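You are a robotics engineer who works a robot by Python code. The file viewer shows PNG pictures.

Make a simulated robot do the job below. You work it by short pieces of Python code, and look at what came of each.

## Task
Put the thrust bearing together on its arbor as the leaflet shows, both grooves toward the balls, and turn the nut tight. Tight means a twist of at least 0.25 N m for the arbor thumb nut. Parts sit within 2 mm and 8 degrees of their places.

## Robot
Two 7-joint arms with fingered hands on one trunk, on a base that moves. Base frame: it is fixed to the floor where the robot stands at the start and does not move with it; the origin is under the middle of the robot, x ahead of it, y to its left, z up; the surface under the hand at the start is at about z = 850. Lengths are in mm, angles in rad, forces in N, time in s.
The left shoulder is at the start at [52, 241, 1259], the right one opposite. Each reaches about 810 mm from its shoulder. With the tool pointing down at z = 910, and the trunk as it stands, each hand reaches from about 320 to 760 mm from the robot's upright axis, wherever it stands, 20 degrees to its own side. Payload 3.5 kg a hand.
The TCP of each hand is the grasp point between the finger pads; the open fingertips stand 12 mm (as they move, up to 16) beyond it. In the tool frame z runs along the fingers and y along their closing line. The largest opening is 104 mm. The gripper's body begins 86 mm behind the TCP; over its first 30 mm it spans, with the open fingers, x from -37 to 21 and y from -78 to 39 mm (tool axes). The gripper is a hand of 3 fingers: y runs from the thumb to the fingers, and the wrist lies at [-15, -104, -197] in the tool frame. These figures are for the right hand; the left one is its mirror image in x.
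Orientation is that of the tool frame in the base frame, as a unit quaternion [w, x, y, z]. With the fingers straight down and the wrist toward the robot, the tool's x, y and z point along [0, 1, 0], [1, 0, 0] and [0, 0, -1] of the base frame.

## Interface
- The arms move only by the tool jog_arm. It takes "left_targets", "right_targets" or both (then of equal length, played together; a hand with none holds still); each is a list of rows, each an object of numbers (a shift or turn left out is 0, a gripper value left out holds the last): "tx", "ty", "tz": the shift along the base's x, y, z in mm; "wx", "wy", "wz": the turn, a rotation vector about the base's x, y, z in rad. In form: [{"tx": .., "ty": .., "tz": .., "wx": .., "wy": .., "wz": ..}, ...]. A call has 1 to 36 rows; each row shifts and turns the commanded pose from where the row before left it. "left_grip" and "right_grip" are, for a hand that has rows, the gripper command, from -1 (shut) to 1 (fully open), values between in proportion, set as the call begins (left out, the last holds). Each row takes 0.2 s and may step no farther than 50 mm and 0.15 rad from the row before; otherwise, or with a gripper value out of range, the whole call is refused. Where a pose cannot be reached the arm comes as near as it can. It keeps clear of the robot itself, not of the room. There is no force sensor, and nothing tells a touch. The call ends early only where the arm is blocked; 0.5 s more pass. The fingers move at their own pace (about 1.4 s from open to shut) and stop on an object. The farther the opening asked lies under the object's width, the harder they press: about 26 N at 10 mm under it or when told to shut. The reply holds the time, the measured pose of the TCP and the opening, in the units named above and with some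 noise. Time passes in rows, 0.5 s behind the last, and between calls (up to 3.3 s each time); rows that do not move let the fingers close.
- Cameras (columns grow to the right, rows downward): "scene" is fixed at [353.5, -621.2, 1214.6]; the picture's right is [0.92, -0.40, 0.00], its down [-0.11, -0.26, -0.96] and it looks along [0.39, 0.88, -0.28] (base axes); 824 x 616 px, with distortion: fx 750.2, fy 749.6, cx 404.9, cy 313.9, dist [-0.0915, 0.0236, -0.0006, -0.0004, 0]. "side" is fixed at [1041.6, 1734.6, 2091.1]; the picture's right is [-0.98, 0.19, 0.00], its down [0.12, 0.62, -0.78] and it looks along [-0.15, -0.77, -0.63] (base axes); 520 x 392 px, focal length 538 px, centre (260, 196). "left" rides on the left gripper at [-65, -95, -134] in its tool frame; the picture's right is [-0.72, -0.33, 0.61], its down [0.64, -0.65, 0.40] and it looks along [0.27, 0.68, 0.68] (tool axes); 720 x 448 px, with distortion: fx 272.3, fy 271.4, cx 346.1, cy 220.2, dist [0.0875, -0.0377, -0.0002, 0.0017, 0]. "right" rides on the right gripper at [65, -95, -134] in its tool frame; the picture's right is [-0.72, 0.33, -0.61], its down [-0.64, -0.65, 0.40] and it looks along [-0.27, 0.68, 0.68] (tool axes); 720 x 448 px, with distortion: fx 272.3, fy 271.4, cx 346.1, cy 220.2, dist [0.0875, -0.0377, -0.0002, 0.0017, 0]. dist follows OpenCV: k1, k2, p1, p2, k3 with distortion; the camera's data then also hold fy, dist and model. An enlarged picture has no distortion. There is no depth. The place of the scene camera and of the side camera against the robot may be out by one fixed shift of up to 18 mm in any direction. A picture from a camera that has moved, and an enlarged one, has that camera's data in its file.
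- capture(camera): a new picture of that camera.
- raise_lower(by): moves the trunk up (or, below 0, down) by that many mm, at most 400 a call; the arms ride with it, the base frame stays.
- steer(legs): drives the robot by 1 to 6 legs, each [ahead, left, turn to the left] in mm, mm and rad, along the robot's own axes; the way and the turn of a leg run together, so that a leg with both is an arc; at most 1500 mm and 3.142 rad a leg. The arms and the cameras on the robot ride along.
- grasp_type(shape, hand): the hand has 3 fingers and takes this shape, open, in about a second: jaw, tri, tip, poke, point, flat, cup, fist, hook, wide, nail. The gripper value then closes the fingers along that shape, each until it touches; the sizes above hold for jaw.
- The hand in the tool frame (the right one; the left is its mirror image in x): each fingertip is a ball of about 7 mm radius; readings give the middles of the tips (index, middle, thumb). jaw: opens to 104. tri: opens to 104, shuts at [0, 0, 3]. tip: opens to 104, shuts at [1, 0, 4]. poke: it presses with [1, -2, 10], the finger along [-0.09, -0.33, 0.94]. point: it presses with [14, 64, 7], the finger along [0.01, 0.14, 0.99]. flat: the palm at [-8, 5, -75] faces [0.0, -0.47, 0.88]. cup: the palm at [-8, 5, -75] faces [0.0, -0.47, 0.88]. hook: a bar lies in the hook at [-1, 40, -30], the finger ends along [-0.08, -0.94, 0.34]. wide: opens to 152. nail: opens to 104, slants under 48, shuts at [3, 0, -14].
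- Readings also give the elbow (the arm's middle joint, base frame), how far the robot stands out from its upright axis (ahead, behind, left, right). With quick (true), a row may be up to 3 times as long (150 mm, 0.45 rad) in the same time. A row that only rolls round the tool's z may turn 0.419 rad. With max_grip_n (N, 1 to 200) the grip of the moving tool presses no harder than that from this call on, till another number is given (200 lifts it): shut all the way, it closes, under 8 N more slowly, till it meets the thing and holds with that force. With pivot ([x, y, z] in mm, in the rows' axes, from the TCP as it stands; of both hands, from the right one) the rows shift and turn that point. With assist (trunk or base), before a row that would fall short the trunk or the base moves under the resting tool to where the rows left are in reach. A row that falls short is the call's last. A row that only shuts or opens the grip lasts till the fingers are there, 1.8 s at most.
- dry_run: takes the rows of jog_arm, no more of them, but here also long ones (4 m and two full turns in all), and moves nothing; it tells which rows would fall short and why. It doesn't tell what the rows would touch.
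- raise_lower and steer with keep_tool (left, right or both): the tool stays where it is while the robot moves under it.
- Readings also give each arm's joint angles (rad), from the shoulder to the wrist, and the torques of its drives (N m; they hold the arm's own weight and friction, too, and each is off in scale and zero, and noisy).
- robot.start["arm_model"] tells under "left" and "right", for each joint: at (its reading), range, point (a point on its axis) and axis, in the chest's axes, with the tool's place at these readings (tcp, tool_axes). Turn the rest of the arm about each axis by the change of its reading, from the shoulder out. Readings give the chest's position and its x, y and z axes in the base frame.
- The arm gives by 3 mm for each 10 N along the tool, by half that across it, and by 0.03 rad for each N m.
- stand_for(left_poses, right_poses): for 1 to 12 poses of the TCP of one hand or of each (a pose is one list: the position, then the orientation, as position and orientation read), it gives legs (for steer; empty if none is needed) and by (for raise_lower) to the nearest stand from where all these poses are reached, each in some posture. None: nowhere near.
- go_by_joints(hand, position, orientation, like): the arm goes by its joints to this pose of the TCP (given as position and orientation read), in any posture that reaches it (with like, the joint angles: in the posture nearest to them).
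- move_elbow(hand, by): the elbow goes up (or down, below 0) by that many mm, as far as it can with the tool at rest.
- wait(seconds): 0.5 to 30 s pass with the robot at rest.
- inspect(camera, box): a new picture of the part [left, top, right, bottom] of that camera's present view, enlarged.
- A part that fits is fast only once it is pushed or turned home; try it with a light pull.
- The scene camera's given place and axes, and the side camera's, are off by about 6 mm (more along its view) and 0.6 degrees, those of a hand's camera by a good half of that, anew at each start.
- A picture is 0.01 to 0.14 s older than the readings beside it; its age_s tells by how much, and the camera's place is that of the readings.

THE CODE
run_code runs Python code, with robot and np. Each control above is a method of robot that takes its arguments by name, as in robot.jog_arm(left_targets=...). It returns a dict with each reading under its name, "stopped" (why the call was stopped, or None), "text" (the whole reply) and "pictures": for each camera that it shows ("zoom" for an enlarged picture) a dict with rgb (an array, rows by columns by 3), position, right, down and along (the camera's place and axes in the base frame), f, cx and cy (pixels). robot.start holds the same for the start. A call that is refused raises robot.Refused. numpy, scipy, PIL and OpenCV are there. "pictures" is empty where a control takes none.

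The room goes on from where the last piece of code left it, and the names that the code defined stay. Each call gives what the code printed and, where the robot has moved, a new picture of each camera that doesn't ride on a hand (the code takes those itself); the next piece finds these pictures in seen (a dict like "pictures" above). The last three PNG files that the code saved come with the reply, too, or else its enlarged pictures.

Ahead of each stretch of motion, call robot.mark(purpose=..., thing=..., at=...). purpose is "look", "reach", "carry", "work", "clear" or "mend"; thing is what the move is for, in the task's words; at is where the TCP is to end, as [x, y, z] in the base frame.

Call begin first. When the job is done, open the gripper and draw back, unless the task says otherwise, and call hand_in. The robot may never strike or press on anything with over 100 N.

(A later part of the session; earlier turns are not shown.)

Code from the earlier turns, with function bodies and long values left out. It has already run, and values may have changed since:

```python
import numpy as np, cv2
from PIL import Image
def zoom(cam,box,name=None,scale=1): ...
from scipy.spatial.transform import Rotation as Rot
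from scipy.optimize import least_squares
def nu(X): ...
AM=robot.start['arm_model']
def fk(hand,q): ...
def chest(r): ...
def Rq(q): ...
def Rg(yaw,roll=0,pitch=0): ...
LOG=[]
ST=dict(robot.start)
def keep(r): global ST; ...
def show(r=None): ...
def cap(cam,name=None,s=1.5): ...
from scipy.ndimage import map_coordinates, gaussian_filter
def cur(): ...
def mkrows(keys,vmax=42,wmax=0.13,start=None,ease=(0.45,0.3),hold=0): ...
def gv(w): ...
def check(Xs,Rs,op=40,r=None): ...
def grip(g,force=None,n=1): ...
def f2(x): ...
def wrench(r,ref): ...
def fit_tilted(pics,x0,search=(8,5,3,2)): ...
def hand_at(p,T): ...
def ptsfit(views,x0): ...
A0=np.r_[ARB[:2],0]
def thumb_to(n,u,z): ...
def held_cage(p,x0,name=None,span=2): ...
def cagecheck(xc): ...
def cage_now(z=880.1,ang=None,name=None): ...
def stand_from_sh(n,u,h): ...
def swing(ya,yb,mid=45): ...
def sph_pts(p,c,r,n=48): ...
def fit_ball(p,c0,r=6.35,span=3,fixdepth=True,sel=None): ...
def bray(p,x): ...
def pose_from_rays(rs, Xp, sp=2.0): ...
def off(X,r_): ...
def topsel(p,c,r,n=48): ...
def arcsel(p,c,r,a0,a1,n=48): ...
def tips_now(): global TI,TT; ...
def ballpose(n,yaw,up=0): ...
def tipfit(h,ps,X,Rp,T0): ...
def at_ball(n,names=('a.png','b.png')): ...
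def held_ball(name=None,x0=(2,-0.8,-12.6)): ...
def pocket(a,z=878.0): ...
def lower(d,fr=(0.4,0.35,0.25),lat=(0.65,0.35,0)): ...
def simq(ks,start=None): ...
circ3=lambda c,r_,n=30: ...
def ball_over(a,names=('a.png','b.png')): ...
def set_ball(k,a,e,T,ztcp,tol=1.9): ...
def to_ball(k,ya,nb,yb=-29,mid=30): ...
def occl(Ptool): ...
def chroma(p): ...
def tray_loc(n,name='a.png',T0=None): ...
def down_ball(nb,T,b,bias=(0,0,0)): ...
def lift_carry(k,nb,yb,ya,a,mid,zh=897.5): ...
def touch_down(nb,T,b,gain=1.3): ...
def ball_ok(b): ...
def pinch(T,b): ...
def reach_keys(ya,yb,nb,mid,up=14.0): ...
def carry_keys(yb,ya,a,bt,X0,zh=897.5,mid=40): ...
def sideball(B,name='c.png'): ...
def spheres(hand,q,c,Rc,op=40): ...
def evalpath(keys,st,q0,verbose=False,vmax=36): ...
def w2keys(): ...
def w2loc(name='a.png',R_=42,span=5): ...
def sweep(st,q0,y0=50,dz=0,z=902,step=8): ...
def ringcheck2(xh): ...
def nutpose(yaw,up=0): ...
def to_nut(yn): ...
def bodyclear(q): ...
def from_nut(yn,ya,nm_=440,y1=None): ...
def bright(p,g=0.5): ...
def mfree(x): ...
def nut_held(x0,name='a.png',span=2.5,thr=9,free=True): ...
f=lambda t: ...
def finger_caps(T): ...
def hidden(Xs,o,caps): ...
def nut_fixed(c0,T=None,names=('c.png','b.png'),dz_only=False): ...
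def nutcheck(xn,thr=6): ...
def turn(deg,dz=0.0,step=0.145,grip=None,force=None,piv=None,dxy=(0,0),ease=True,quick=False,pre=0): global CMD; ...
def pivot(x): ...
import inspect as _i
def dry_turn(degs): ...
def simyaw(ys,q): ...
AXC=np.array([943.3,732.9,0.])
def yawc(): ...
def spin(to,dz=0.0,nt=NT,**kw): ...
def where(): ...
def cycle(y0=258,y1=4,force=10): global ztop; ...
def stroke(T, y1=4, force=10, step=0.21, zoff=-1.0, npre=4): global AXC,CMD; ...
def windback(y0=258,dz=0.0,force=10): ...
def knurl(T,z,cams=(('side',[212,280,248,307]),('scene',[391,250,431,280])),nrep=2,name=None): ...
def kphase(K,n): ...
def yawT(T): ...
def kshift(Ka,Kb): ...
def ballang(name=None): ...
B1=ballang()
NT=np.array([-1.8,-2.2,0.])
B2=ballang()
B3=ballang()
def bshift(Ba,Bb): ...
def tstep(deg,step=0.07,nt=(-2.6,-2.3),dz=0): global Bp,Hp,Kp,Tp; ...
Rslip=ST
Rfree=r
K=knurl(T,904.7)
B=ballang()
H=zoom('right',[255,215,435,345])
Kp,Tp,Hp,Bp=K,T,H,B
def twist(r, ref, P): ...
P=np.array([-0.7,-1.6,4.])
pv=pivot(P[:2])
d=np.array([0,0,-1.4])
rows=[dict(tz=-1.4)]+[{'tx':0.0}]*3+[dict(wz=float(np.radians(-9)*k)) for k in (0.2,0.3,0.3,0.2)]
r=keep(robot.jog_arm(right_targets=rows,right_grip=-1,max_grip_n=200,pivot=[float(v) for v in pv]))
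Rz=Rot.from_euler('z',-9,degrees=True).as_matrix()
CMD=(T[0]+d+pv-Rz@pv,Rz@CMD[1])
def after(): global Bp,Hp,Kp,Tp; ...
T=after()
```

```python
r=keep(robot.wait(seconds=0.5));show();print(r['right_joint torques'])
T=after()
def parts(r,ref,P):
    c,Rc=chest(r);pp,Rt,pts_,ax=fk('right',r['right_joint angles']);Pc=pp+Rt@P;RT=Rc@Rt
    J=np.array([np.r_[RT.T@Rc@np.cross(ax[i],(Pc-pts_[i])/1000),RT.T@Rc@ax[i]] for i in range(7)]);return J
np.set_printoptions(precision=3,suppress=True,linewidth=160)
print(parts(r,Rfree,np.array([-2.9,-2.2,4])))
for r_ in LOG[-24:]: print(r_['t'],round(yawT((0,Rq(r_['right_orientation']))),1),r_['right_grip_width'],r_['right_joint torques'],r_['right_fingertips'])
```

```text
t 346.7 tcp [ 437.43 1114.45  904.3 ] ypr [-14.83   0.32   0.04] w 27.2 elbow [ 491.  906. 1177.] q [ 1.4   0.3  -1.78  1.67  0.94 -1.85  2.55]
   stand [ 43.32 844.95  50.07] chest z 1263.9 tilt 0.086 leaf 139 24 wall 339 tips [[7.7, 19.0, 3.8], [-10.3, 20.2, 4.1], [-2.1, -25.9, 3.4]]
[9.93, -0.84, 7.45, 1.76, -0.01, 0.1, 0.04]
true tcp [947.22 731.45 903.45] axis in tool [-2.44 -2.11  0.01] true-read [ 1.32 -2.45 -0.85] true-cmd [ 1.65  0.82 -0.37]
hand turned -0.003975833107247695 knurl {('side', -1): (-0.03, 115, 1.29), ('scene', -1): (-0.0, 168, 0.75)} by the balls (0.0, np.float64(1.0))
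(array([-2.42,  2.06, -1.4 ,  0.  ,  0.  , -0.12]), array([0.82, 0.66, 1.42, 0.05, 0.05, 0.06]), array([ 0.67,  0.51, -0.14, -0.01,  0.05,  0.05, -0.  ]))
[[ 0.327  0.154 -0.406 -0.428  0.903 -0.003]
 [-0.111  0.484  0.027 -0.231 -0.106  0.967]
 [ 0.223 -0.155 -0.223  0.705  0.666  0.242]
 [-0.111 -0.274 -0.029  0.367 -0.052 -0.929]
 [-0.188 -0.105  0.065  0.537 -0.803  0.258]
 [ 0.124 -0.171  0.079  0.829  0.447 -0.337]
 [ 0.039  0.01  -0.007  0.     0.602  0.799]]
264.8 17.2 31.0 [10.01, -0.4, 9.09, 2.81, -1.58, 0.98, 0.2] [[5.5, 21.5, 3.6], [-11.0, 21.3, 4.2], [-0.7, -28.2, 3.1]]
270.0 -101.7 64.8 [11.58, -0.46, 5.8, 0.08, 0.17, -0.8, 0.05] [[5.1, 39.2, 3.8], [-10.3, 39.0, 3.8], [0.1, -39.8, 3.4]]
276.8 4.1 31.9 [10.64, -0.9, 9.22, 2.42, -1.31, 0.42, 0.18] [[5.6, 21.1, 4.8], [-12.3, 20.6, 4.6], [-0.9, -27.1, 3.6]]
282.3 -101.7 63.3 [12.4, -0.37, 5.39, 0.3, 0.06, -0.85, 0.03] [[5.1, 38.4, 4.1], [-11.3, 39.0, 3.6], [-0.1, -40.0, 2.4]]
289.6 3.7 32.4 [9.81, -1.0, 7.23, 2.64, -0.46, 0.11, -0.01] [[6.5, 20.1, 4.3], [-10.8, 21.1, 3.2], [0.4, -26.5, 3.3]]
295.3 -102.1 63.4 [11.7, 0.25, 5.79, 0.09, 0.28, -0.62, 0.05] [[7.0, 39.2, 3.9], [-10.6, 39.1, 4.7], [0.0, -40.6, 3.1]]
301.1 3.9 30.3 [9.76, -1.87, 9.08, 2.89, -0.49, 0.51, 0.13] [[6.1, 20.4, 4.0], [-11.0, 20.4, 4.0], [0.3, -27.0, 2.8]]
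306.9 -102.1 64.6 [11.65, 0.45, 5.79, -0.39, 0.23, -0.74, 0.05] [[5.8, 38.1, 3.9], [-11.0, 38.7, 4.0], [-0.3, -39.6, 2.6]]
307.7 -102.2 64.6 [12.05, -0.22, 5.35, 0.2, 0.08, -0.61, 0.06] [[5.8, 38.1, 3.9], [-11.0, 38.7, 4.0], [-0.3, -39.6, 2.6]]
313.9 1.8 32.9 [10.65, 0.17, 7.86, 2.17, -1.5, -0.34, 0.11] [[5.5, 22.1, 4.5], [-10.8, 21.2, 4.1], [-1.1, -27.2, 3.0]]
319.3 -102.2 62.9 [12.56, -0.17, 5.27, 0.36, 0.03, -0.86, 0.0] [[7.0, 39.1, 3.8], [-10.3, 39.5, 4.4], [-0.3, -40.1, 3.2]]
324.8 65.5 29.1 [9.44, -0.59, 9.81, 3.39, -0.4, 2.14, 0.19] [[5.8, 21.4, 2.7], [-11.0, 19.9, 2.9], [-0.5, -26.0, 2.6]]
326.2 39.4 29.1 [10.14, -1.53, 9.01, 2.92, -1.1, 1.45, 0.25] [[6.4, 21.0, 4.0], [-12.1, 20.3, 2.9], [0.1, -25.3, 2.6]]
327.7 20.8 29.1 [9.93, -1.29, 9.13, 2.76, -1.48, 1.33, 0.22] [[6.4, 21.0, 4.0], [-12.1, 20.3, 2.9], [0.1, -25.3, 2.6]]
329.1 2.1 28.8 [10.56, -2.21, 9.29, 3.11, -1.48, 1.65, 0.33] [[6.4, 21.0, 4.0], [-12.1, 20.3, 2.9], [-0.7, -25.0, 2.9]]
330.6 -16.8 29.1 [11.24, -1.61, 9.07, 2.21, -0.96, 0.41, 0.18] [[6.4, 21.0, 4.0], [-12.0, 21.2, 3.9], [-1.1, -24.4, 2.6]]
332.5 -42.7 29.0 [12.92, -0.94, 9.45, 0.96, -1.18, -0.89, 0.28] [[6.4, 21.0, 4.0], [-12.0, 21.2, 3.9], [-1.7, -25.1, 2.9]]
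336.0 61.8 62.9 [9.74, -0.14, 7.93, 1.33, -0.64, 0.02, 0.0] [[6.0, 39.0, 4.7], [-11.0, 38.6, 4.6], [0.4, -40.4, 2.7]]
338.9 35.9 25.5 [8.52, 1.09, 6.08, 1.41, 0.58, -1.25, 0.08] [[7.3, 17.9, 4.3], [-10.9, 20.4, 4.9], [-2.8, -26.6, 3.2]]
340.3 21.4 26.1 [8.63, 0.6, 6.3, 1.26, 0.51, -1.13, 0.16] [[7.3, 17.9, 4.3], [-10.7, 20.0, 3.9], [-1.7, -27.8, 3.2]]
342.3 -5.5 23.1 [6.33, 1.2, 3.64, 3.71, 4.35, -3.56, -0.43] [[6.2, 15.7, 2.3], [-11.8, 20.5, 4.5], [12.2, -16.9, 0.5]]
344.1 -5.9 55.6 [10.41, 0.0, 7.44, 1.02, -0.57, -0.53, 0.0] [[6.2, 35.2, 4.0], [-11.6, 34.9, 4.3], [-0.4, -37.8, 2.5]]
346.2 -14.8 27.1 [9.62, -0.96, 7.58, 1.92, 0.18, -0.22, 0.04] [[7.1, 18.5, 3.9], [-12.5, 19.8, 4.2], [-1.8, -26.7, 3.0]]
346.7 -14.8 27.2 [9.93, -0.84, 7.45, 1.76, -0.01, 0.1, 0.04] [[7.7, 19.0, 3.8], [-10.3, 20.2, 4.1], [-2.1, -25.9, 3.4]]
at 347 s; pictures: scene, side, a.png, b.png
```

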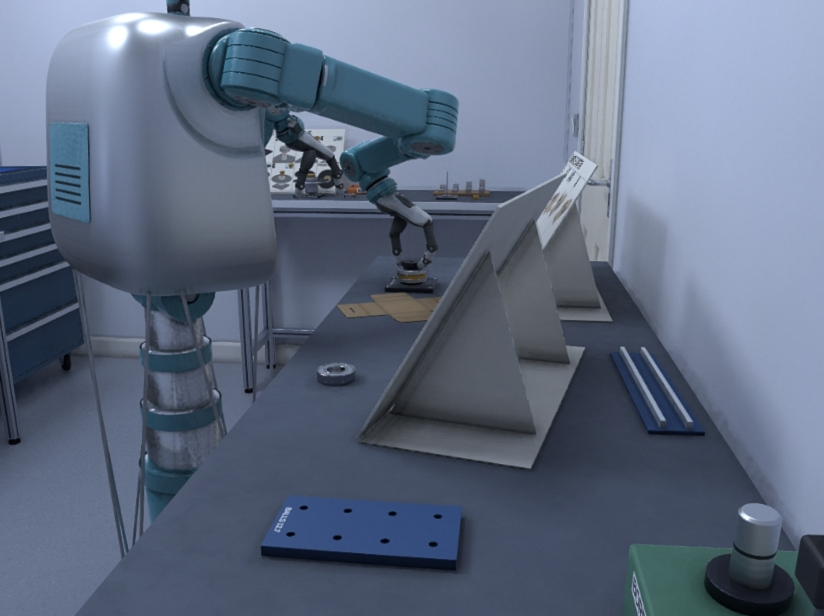

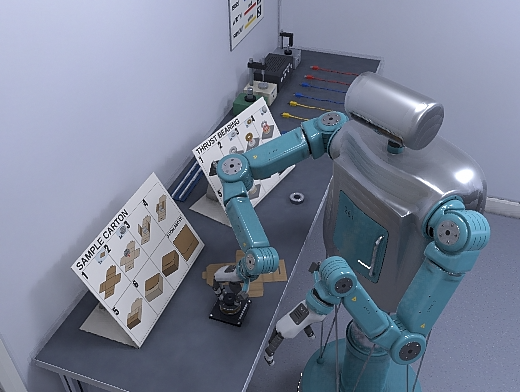

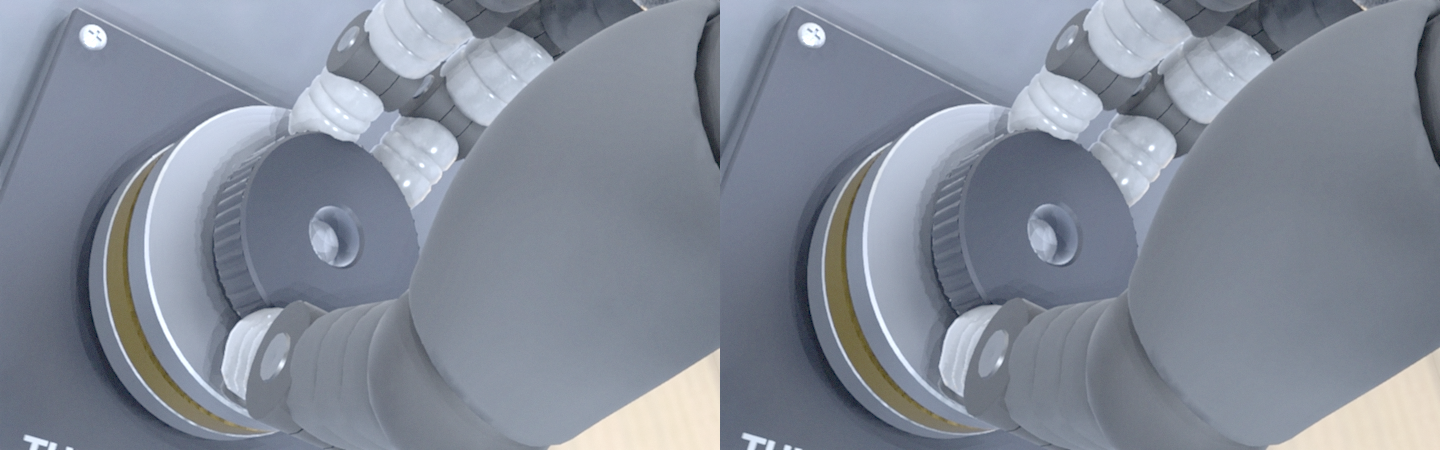

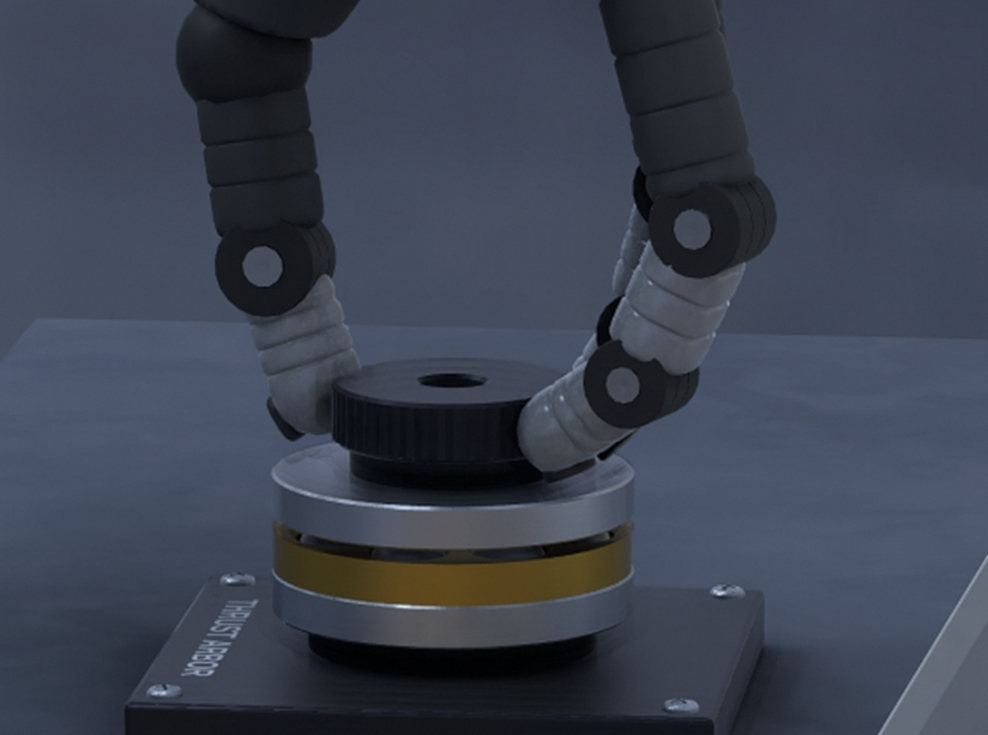

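```python
print(len(LOG))
def linkframes(q):
    M=AM['right'];R_=np.eye(3);t=np.zeros(3);out=[]
    for i in range(7):
        p=R_@np.array(M['point'][i])+t;a=R_@np.array(M['axis'][i]);a/=np.linalg.norm(a)
        Ri=Rot.from_rotvec(a*(q[i]-M['at'][i])).as_matrix();R_=Ri@R_;t=Ri@(t-p)+p;out.append((p/1000,a,R_.copy()))
    return out
def greg(r):
    c,Rc=chest(r);g=Rc.T@np.array([0,0,9.81]);L=linkframes(r['right_joint angles']);Y=np.zeros((7,28))
    for i in range(7):
        for k in range(i,7):
            Y[i,4*k]=L[i][1]@np.cross(L[k][0]-L[i][0],g)
            for j in range(3): Y[i,4*k+1+j]=L[i][1]@np.cross(L[k][2][:,j],g)
    return Y
S_=[r_ for r_ in LOG if 'right_joint torques' in r_]
free=[r_ for r_ in S_ if r_['t']<255 or r_['right_grip_width']>50]
Y=np.array([greg(r_) for r_ in free]);Tq=np.array([r_['right_joint torques'] for r_ in free]);sg=np.array([0.6,0.5,0.5,0.4,0.12,0.12,0.04])
def pred(x,Y): return (Y@x[:28])*(1+x[28:35])+x[35:]
x0=np.zeros(42)
s=least_squares(lambda x:np.r_[((pred(x,Y)-Tq)/sg).ravel(),x[:28]*0.3,x[28:35]/0.05,x[35:]/sg/2],x0,loss='soft_l1');GX=s.x
res=pred(GX,Y)-Tq;print(len(free),'scale',GX[28:35],'bias',GX[35:],'mad',1.48*np.median(np.abs(res),0))
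sg=1.48*np.median(np.abs(res),0)
def tw2(r,P):
    dt=(np.array(r['right_joint torques'])-pred(GX,greg(r)))/(1+GX[28:35]);J=parts(r,None,np.array(P,float))
    A=np.vstack([J/sg[:,None],np.diag([0,0,0,1/0.06,1/0.06,0])]);b=np.r_[dt/sg,np.zeros(6)]
    x=np.linalg.lstsq(A,b,rcond=None)[0];return x,np.sqrt(np.diag(np.linalg.inv(A.T@A)))
for r_ in LOG[-25:]:
    x,e=tw2(r_,[-8,-4,2] if abs(r_['t']-342.3)<0.01 else [-2,-2,3.5]);print(r_['t'],round(yawT((0,Rq(r_['right_orientation']))),1),r_['right_grip_width'],'F',x[:3].round(1),'Mz',x[5].round(2),'+-',e[5].round(2))
```

```text
153
131 scale [-0.324 -0.327  0.271 -0.316  0.022  0.02  -0.001] bias [-0.012  0.237 -0.447  0.366 -0.091 -0.158 -0.048] mad [0.349 0.444 0.443 0.263 0.105 0.165 0.038]
261.8 151.6 31.7 F [ 1.7  4.  -1.1] Mz 0.05 +- 0.06
264.8 17.2 31.0 F [ 4.7  0.9 -0.6] Mz -0.04 +- 0.06
270.0 -101.7 64.8 F [-0.1  0.4  0.2] Mz 0.04 +- 0.06
276.8 4.1 31.9 F [ 3.4 -0.4 -1.8] Mz 0.04 +- 0.06
282.3 -101.7 63.3 F [ 0.2 -0.1 -1.6] Mz -0.03 +- 0.06
289.6 3.7 32.4 F [ 0.3 -2.9 -1.2] Mz -0.01 +- 0.06
295.3 -102.1 63.4 F [-0.2  0.3  0.3] Mz 0.08 +- 0.06
301.1 3.9 30.3 F [ 2.1 -4.7 -1.8] Mz 0.1 +- 0.06
306.9 -102.1 64.6 F [0.3 0.5 0.2] Mz 0.08 +- 0.06
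307.7 -102.2 64.6 F [ 0.4 -0.6 -0.2] Mz 0.05 +- 0.06
313.9 1.8 32.9 F [ 0.8  2.3 -2.1] Mz 0.05 +- 0.06
319.3 -102.2 62.9 F [ 0.6 -0.2 -2. ] Mz -0.07 +- 0.06
324.8 65.5 29.1 F [ 5.8  1.5 -2. ] Mz -0.12 +- 0.06
326.2 39.4 29.1 F [ 6.2  1.  -1.1] Mz -0.01 +- 0.06
327.7 20.8 29.1 F [6.4 1.  0.4] Mz -0.06 +- 0.06
329.1 2.1 28.8 F [ 8.3 -1.7 -0. ] Mz 0.02 +- 0.06
330.6 -16.8 29.1 F [ 3.3 -3.1 -1.9] Mz 0.08 +- 0.06
332.5 -42.7 29.0 F [ 2.8 -1.2 -5.6] Mz 0.17 +- 0.06
336.0 61.8 62.9 F [ 0.3 -1.1 -1.3] Mz -0.02 +- 0.06
338.9 35.9 25.5 F [-5.3 -4.8 -0.9] Mz 0.42 +- 0.06
340.3 21.4 26.1 F [-4.5 -3.3  0.3] Mz 0.47 +- 0.06
342.3 -5.5 23.1 F [-24.7  -7.9  -7.5] Mz 0.7 +- 0.06
344.1 -5.9 55.6 F [-0.5 -0.1 -0.2] Mz 0.02 +- 0.06
346.2 -14.8 27.1 F [-2.1 -3.8 -0. ] Mz 0.17 +- 0.06
346.7 -14.8 27.2 F [-0.8 -3.5  0.7] Mz 0.12 +- 0.06
at 347 s; pictures: none, as the robot has not moved
```

```python
X0,R0=cur()
keys=[(X0+[0,0,35],R0),(X0+np.array([-25,-5,110]),Rg(5))]
rows,Xs,Rs=mkrows(keys,vmax=30);check(Xs,Rs);print(len(rows),robot.dry_run(right_targets=rows)['text'])
print(nu(Xs[-1]),ST['left_position'],np.round([[r_['tx'],r_['ty'],r_['tz']] for r_ in rows],1))
```

```text
model: ik err 0.0 leaf [(140, 24), (146, 24), (157, 24), (171, 24), (189, 24), (203, 24), (208, 18)] wall 311 end q [ 1.613  0.429 -1.701  2.045  1.022 -1.932  2.35 ] elbow [ 519.  884. 1246.]
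6 every row is in reach
right fingertips at the last pose, as now bent (base frame): [[941.0, 727.0, 1010.0], [934.0, 709.0, 1010.0], [896.0, 737.0, 1011.0]]
[ 418.506 1097.362 1014.3  ] [835.5, 1005.1, 1019.8] [[ 0.   0.  12.6]
 [ 0.   0.  21.2]
 [-3.2 -0.6 26.5]
 [-9.2 -1.8 25.9]
 [-8.3 -1.7 16.4]
 [-4.3 -0.9  7.4]]
at 347 s; pictures: scene, side
```

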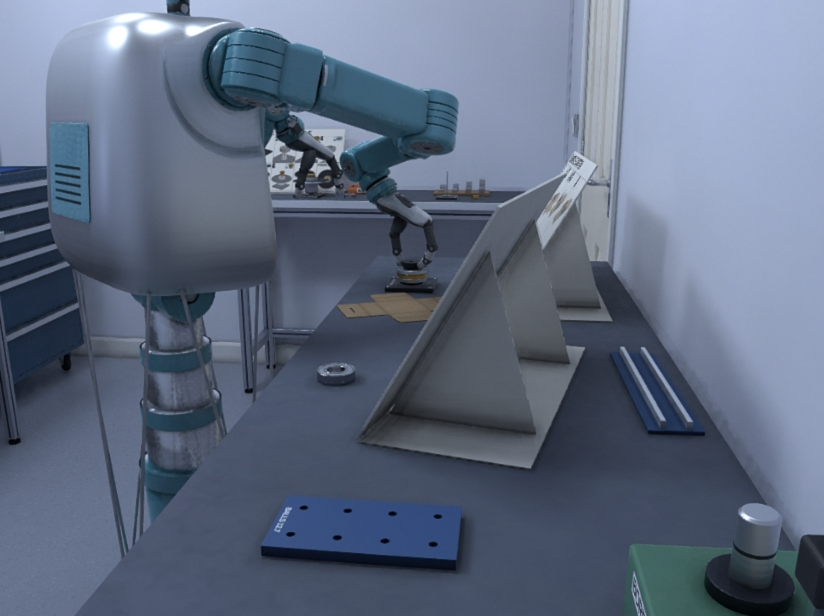

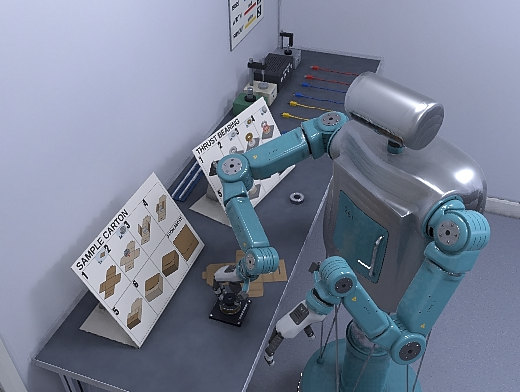

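```python
robot.mark(purpose='clear',thing='thumb nut',at=[float(v) for v in Xs[-1]])
r=keep(robot.jog_arm(right_targets=[{'tx':0.0}]*2+rows,right_grip=1));CMD=(Xs[-1],Rs[-1]);show()
K=knurl(None,904.7);B=ballang();print('knurl',kshift(Kp,K),'balls',bshift(Bp,B))
X=nut_fixed(np.array([A0[0],A0[1],904.5]),None,names=(None,None))
Image.fromarray(bright(zoom('scene',[375,240,455,300]),0.7)['rgb']).resize((1100,822),Image.LANCZOS).save('a.png')
Image.fromarray(bright(zoom('side',[200,278,260,328]),0.7)['rgb']).resize((940,784),Image.LANCZOS).save('b.png')
cap('right','c.png',1.6)
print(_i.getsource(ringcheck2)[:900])
```

```text
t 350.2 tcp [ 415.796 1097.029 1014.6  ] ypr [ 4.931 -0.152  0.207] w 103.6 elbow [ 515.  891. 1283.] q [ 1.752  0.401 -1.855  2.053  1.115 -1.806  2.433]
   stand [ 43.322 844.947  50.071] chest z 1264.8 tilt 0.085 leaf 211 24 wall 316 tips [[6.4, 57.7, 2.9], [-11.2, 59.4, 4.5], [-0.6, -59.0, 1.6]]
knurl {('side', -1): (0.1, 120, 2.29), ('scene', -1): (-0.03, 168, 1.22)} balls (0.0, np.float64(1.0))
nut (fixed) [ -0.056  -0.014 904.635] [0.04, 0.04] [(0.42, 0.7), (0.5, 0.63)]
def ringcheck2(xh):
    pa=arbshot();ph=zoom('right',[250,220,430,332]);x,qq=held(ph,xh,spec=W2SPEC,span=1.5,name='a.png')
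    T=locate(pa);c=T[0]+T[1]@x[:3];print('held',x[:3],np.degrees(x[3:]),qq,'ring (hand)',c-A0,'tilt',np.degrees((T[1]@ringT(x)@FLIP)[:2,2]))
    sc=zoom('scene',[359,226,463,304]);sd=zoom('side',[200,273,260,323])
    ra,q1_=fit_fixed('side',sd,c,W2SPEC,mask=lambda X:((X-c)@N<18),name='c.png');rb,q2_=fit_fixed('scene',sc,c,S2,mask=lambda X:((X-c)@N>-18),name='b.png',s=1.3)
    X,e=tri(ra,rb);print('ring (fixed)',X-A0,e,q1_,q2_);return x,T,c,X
at 350 s; pictures: scene, side, a.png, b.png, c.png
```

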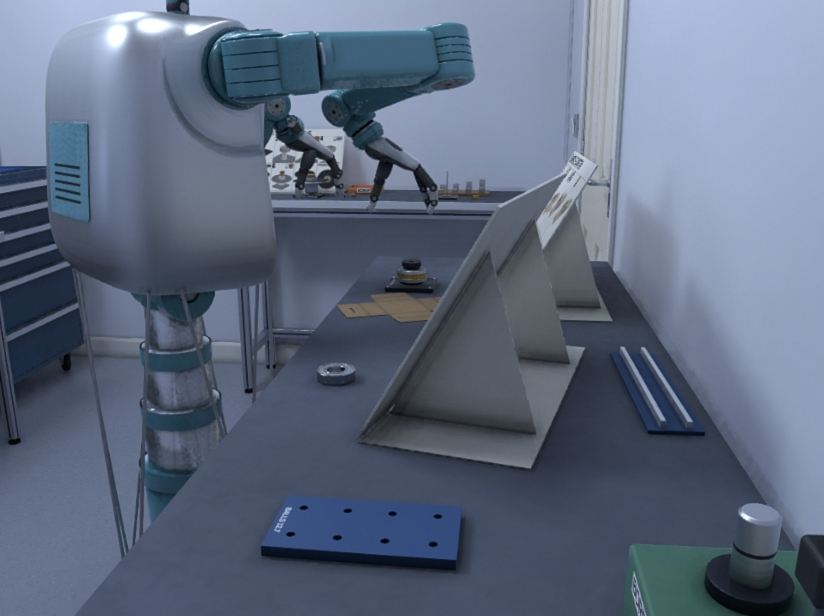

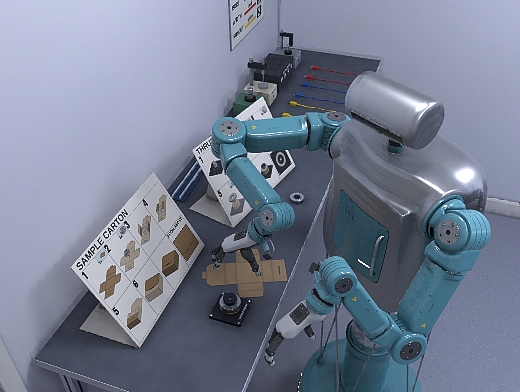

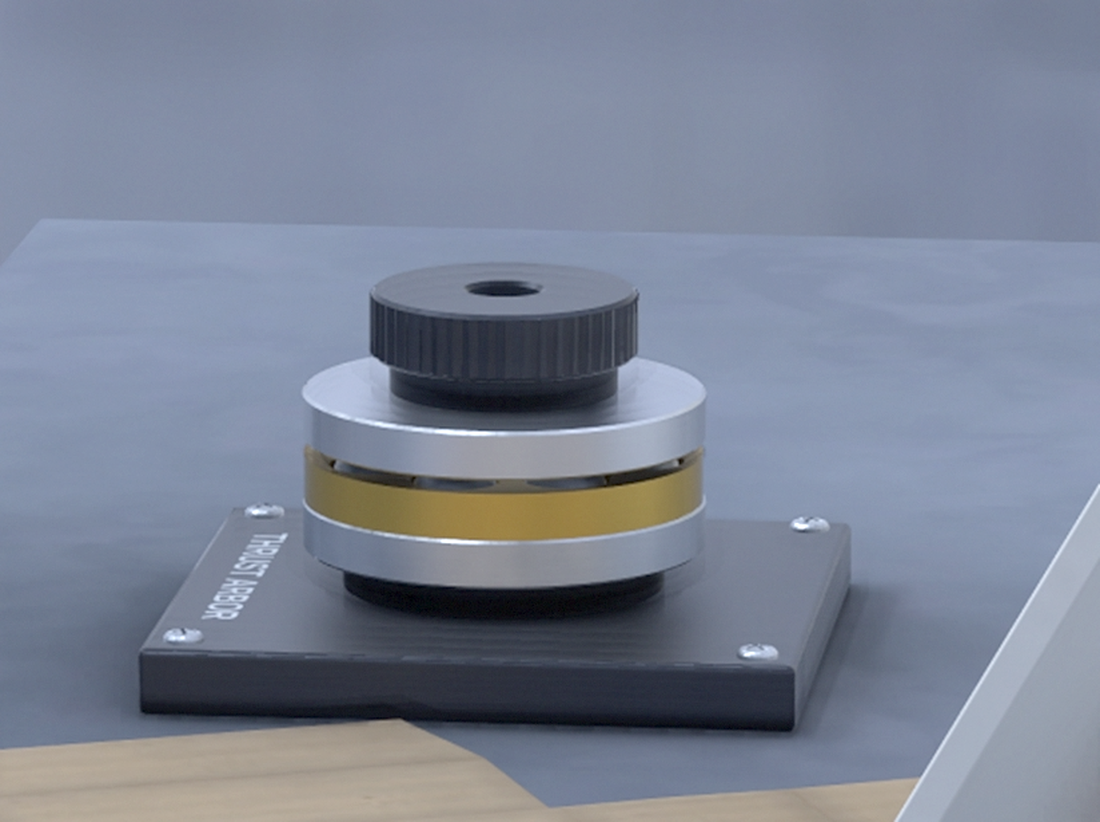

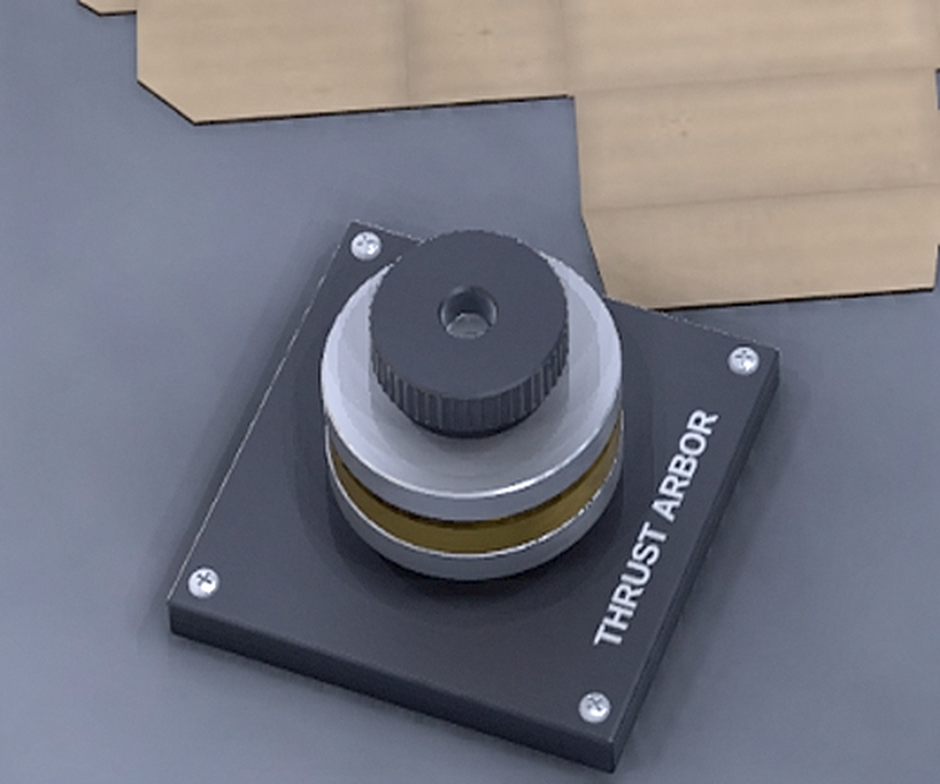

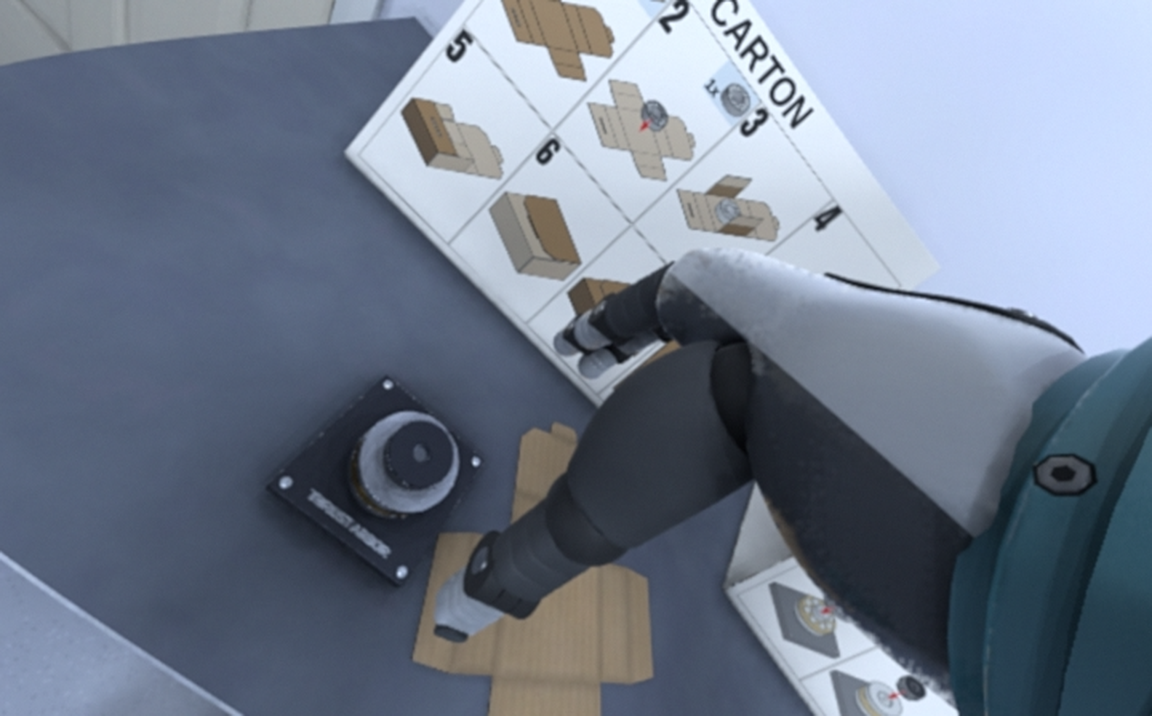

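```python
for cam,nm in (('scene','a.png'),('side','b.png')):
    a=robot.start['pictures'][cam]['rgb'];b=cap(cam)['rgb']
    m=((a.astype(float)+b)/2).astype(np.uint8)
    im=Image.fromarray(np.hstack([a,b]) if cam=='scene' else np.hstack([a,b,m]));im.save(nm)
a=robot.start['pictures']['scene']['rgb'];b=cap('scene')['rgb'];Image.fromarray(np.clip(np.abs(gaussian_filter(a.astype(float).mean(2),1)-gaussian_filter(b.astype(float).mean(2),1))*5,0,255).astype(np.uint8)).save('c.png')
```

```text
at 350 s; pictures: a.png, b.png, c.png
```

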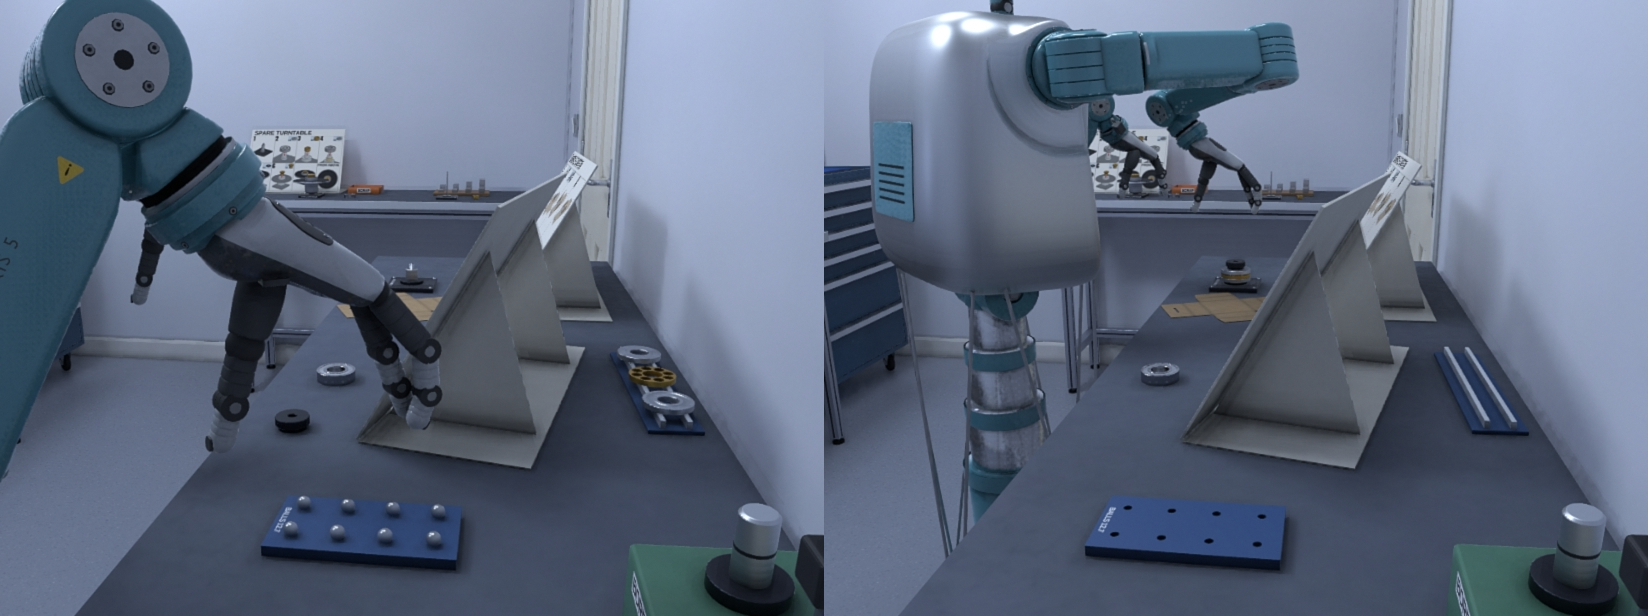

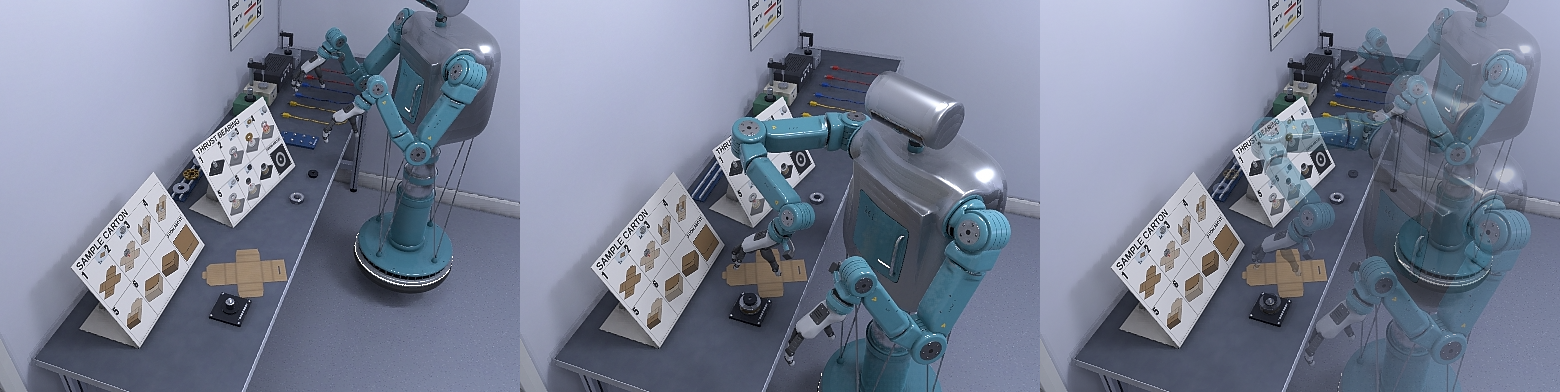

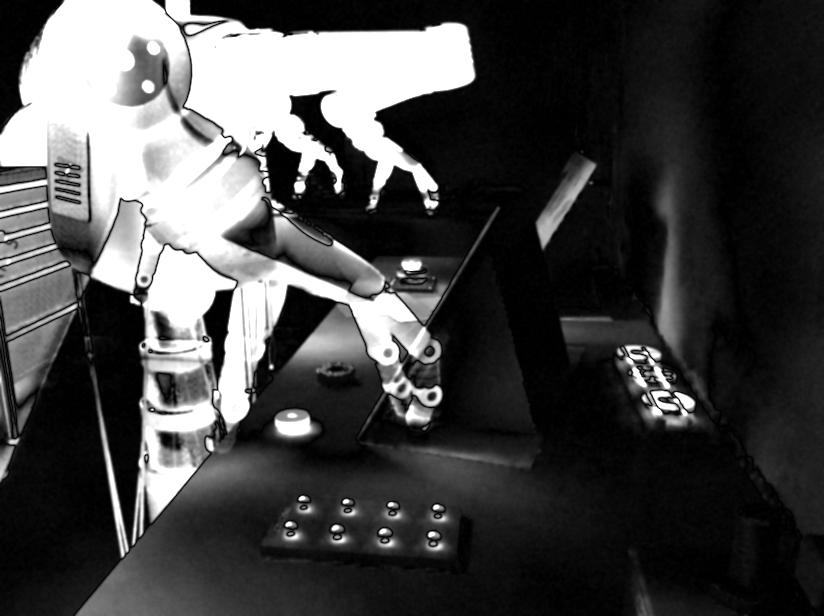

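Request:
hand_in()

```text
Handed in.
```

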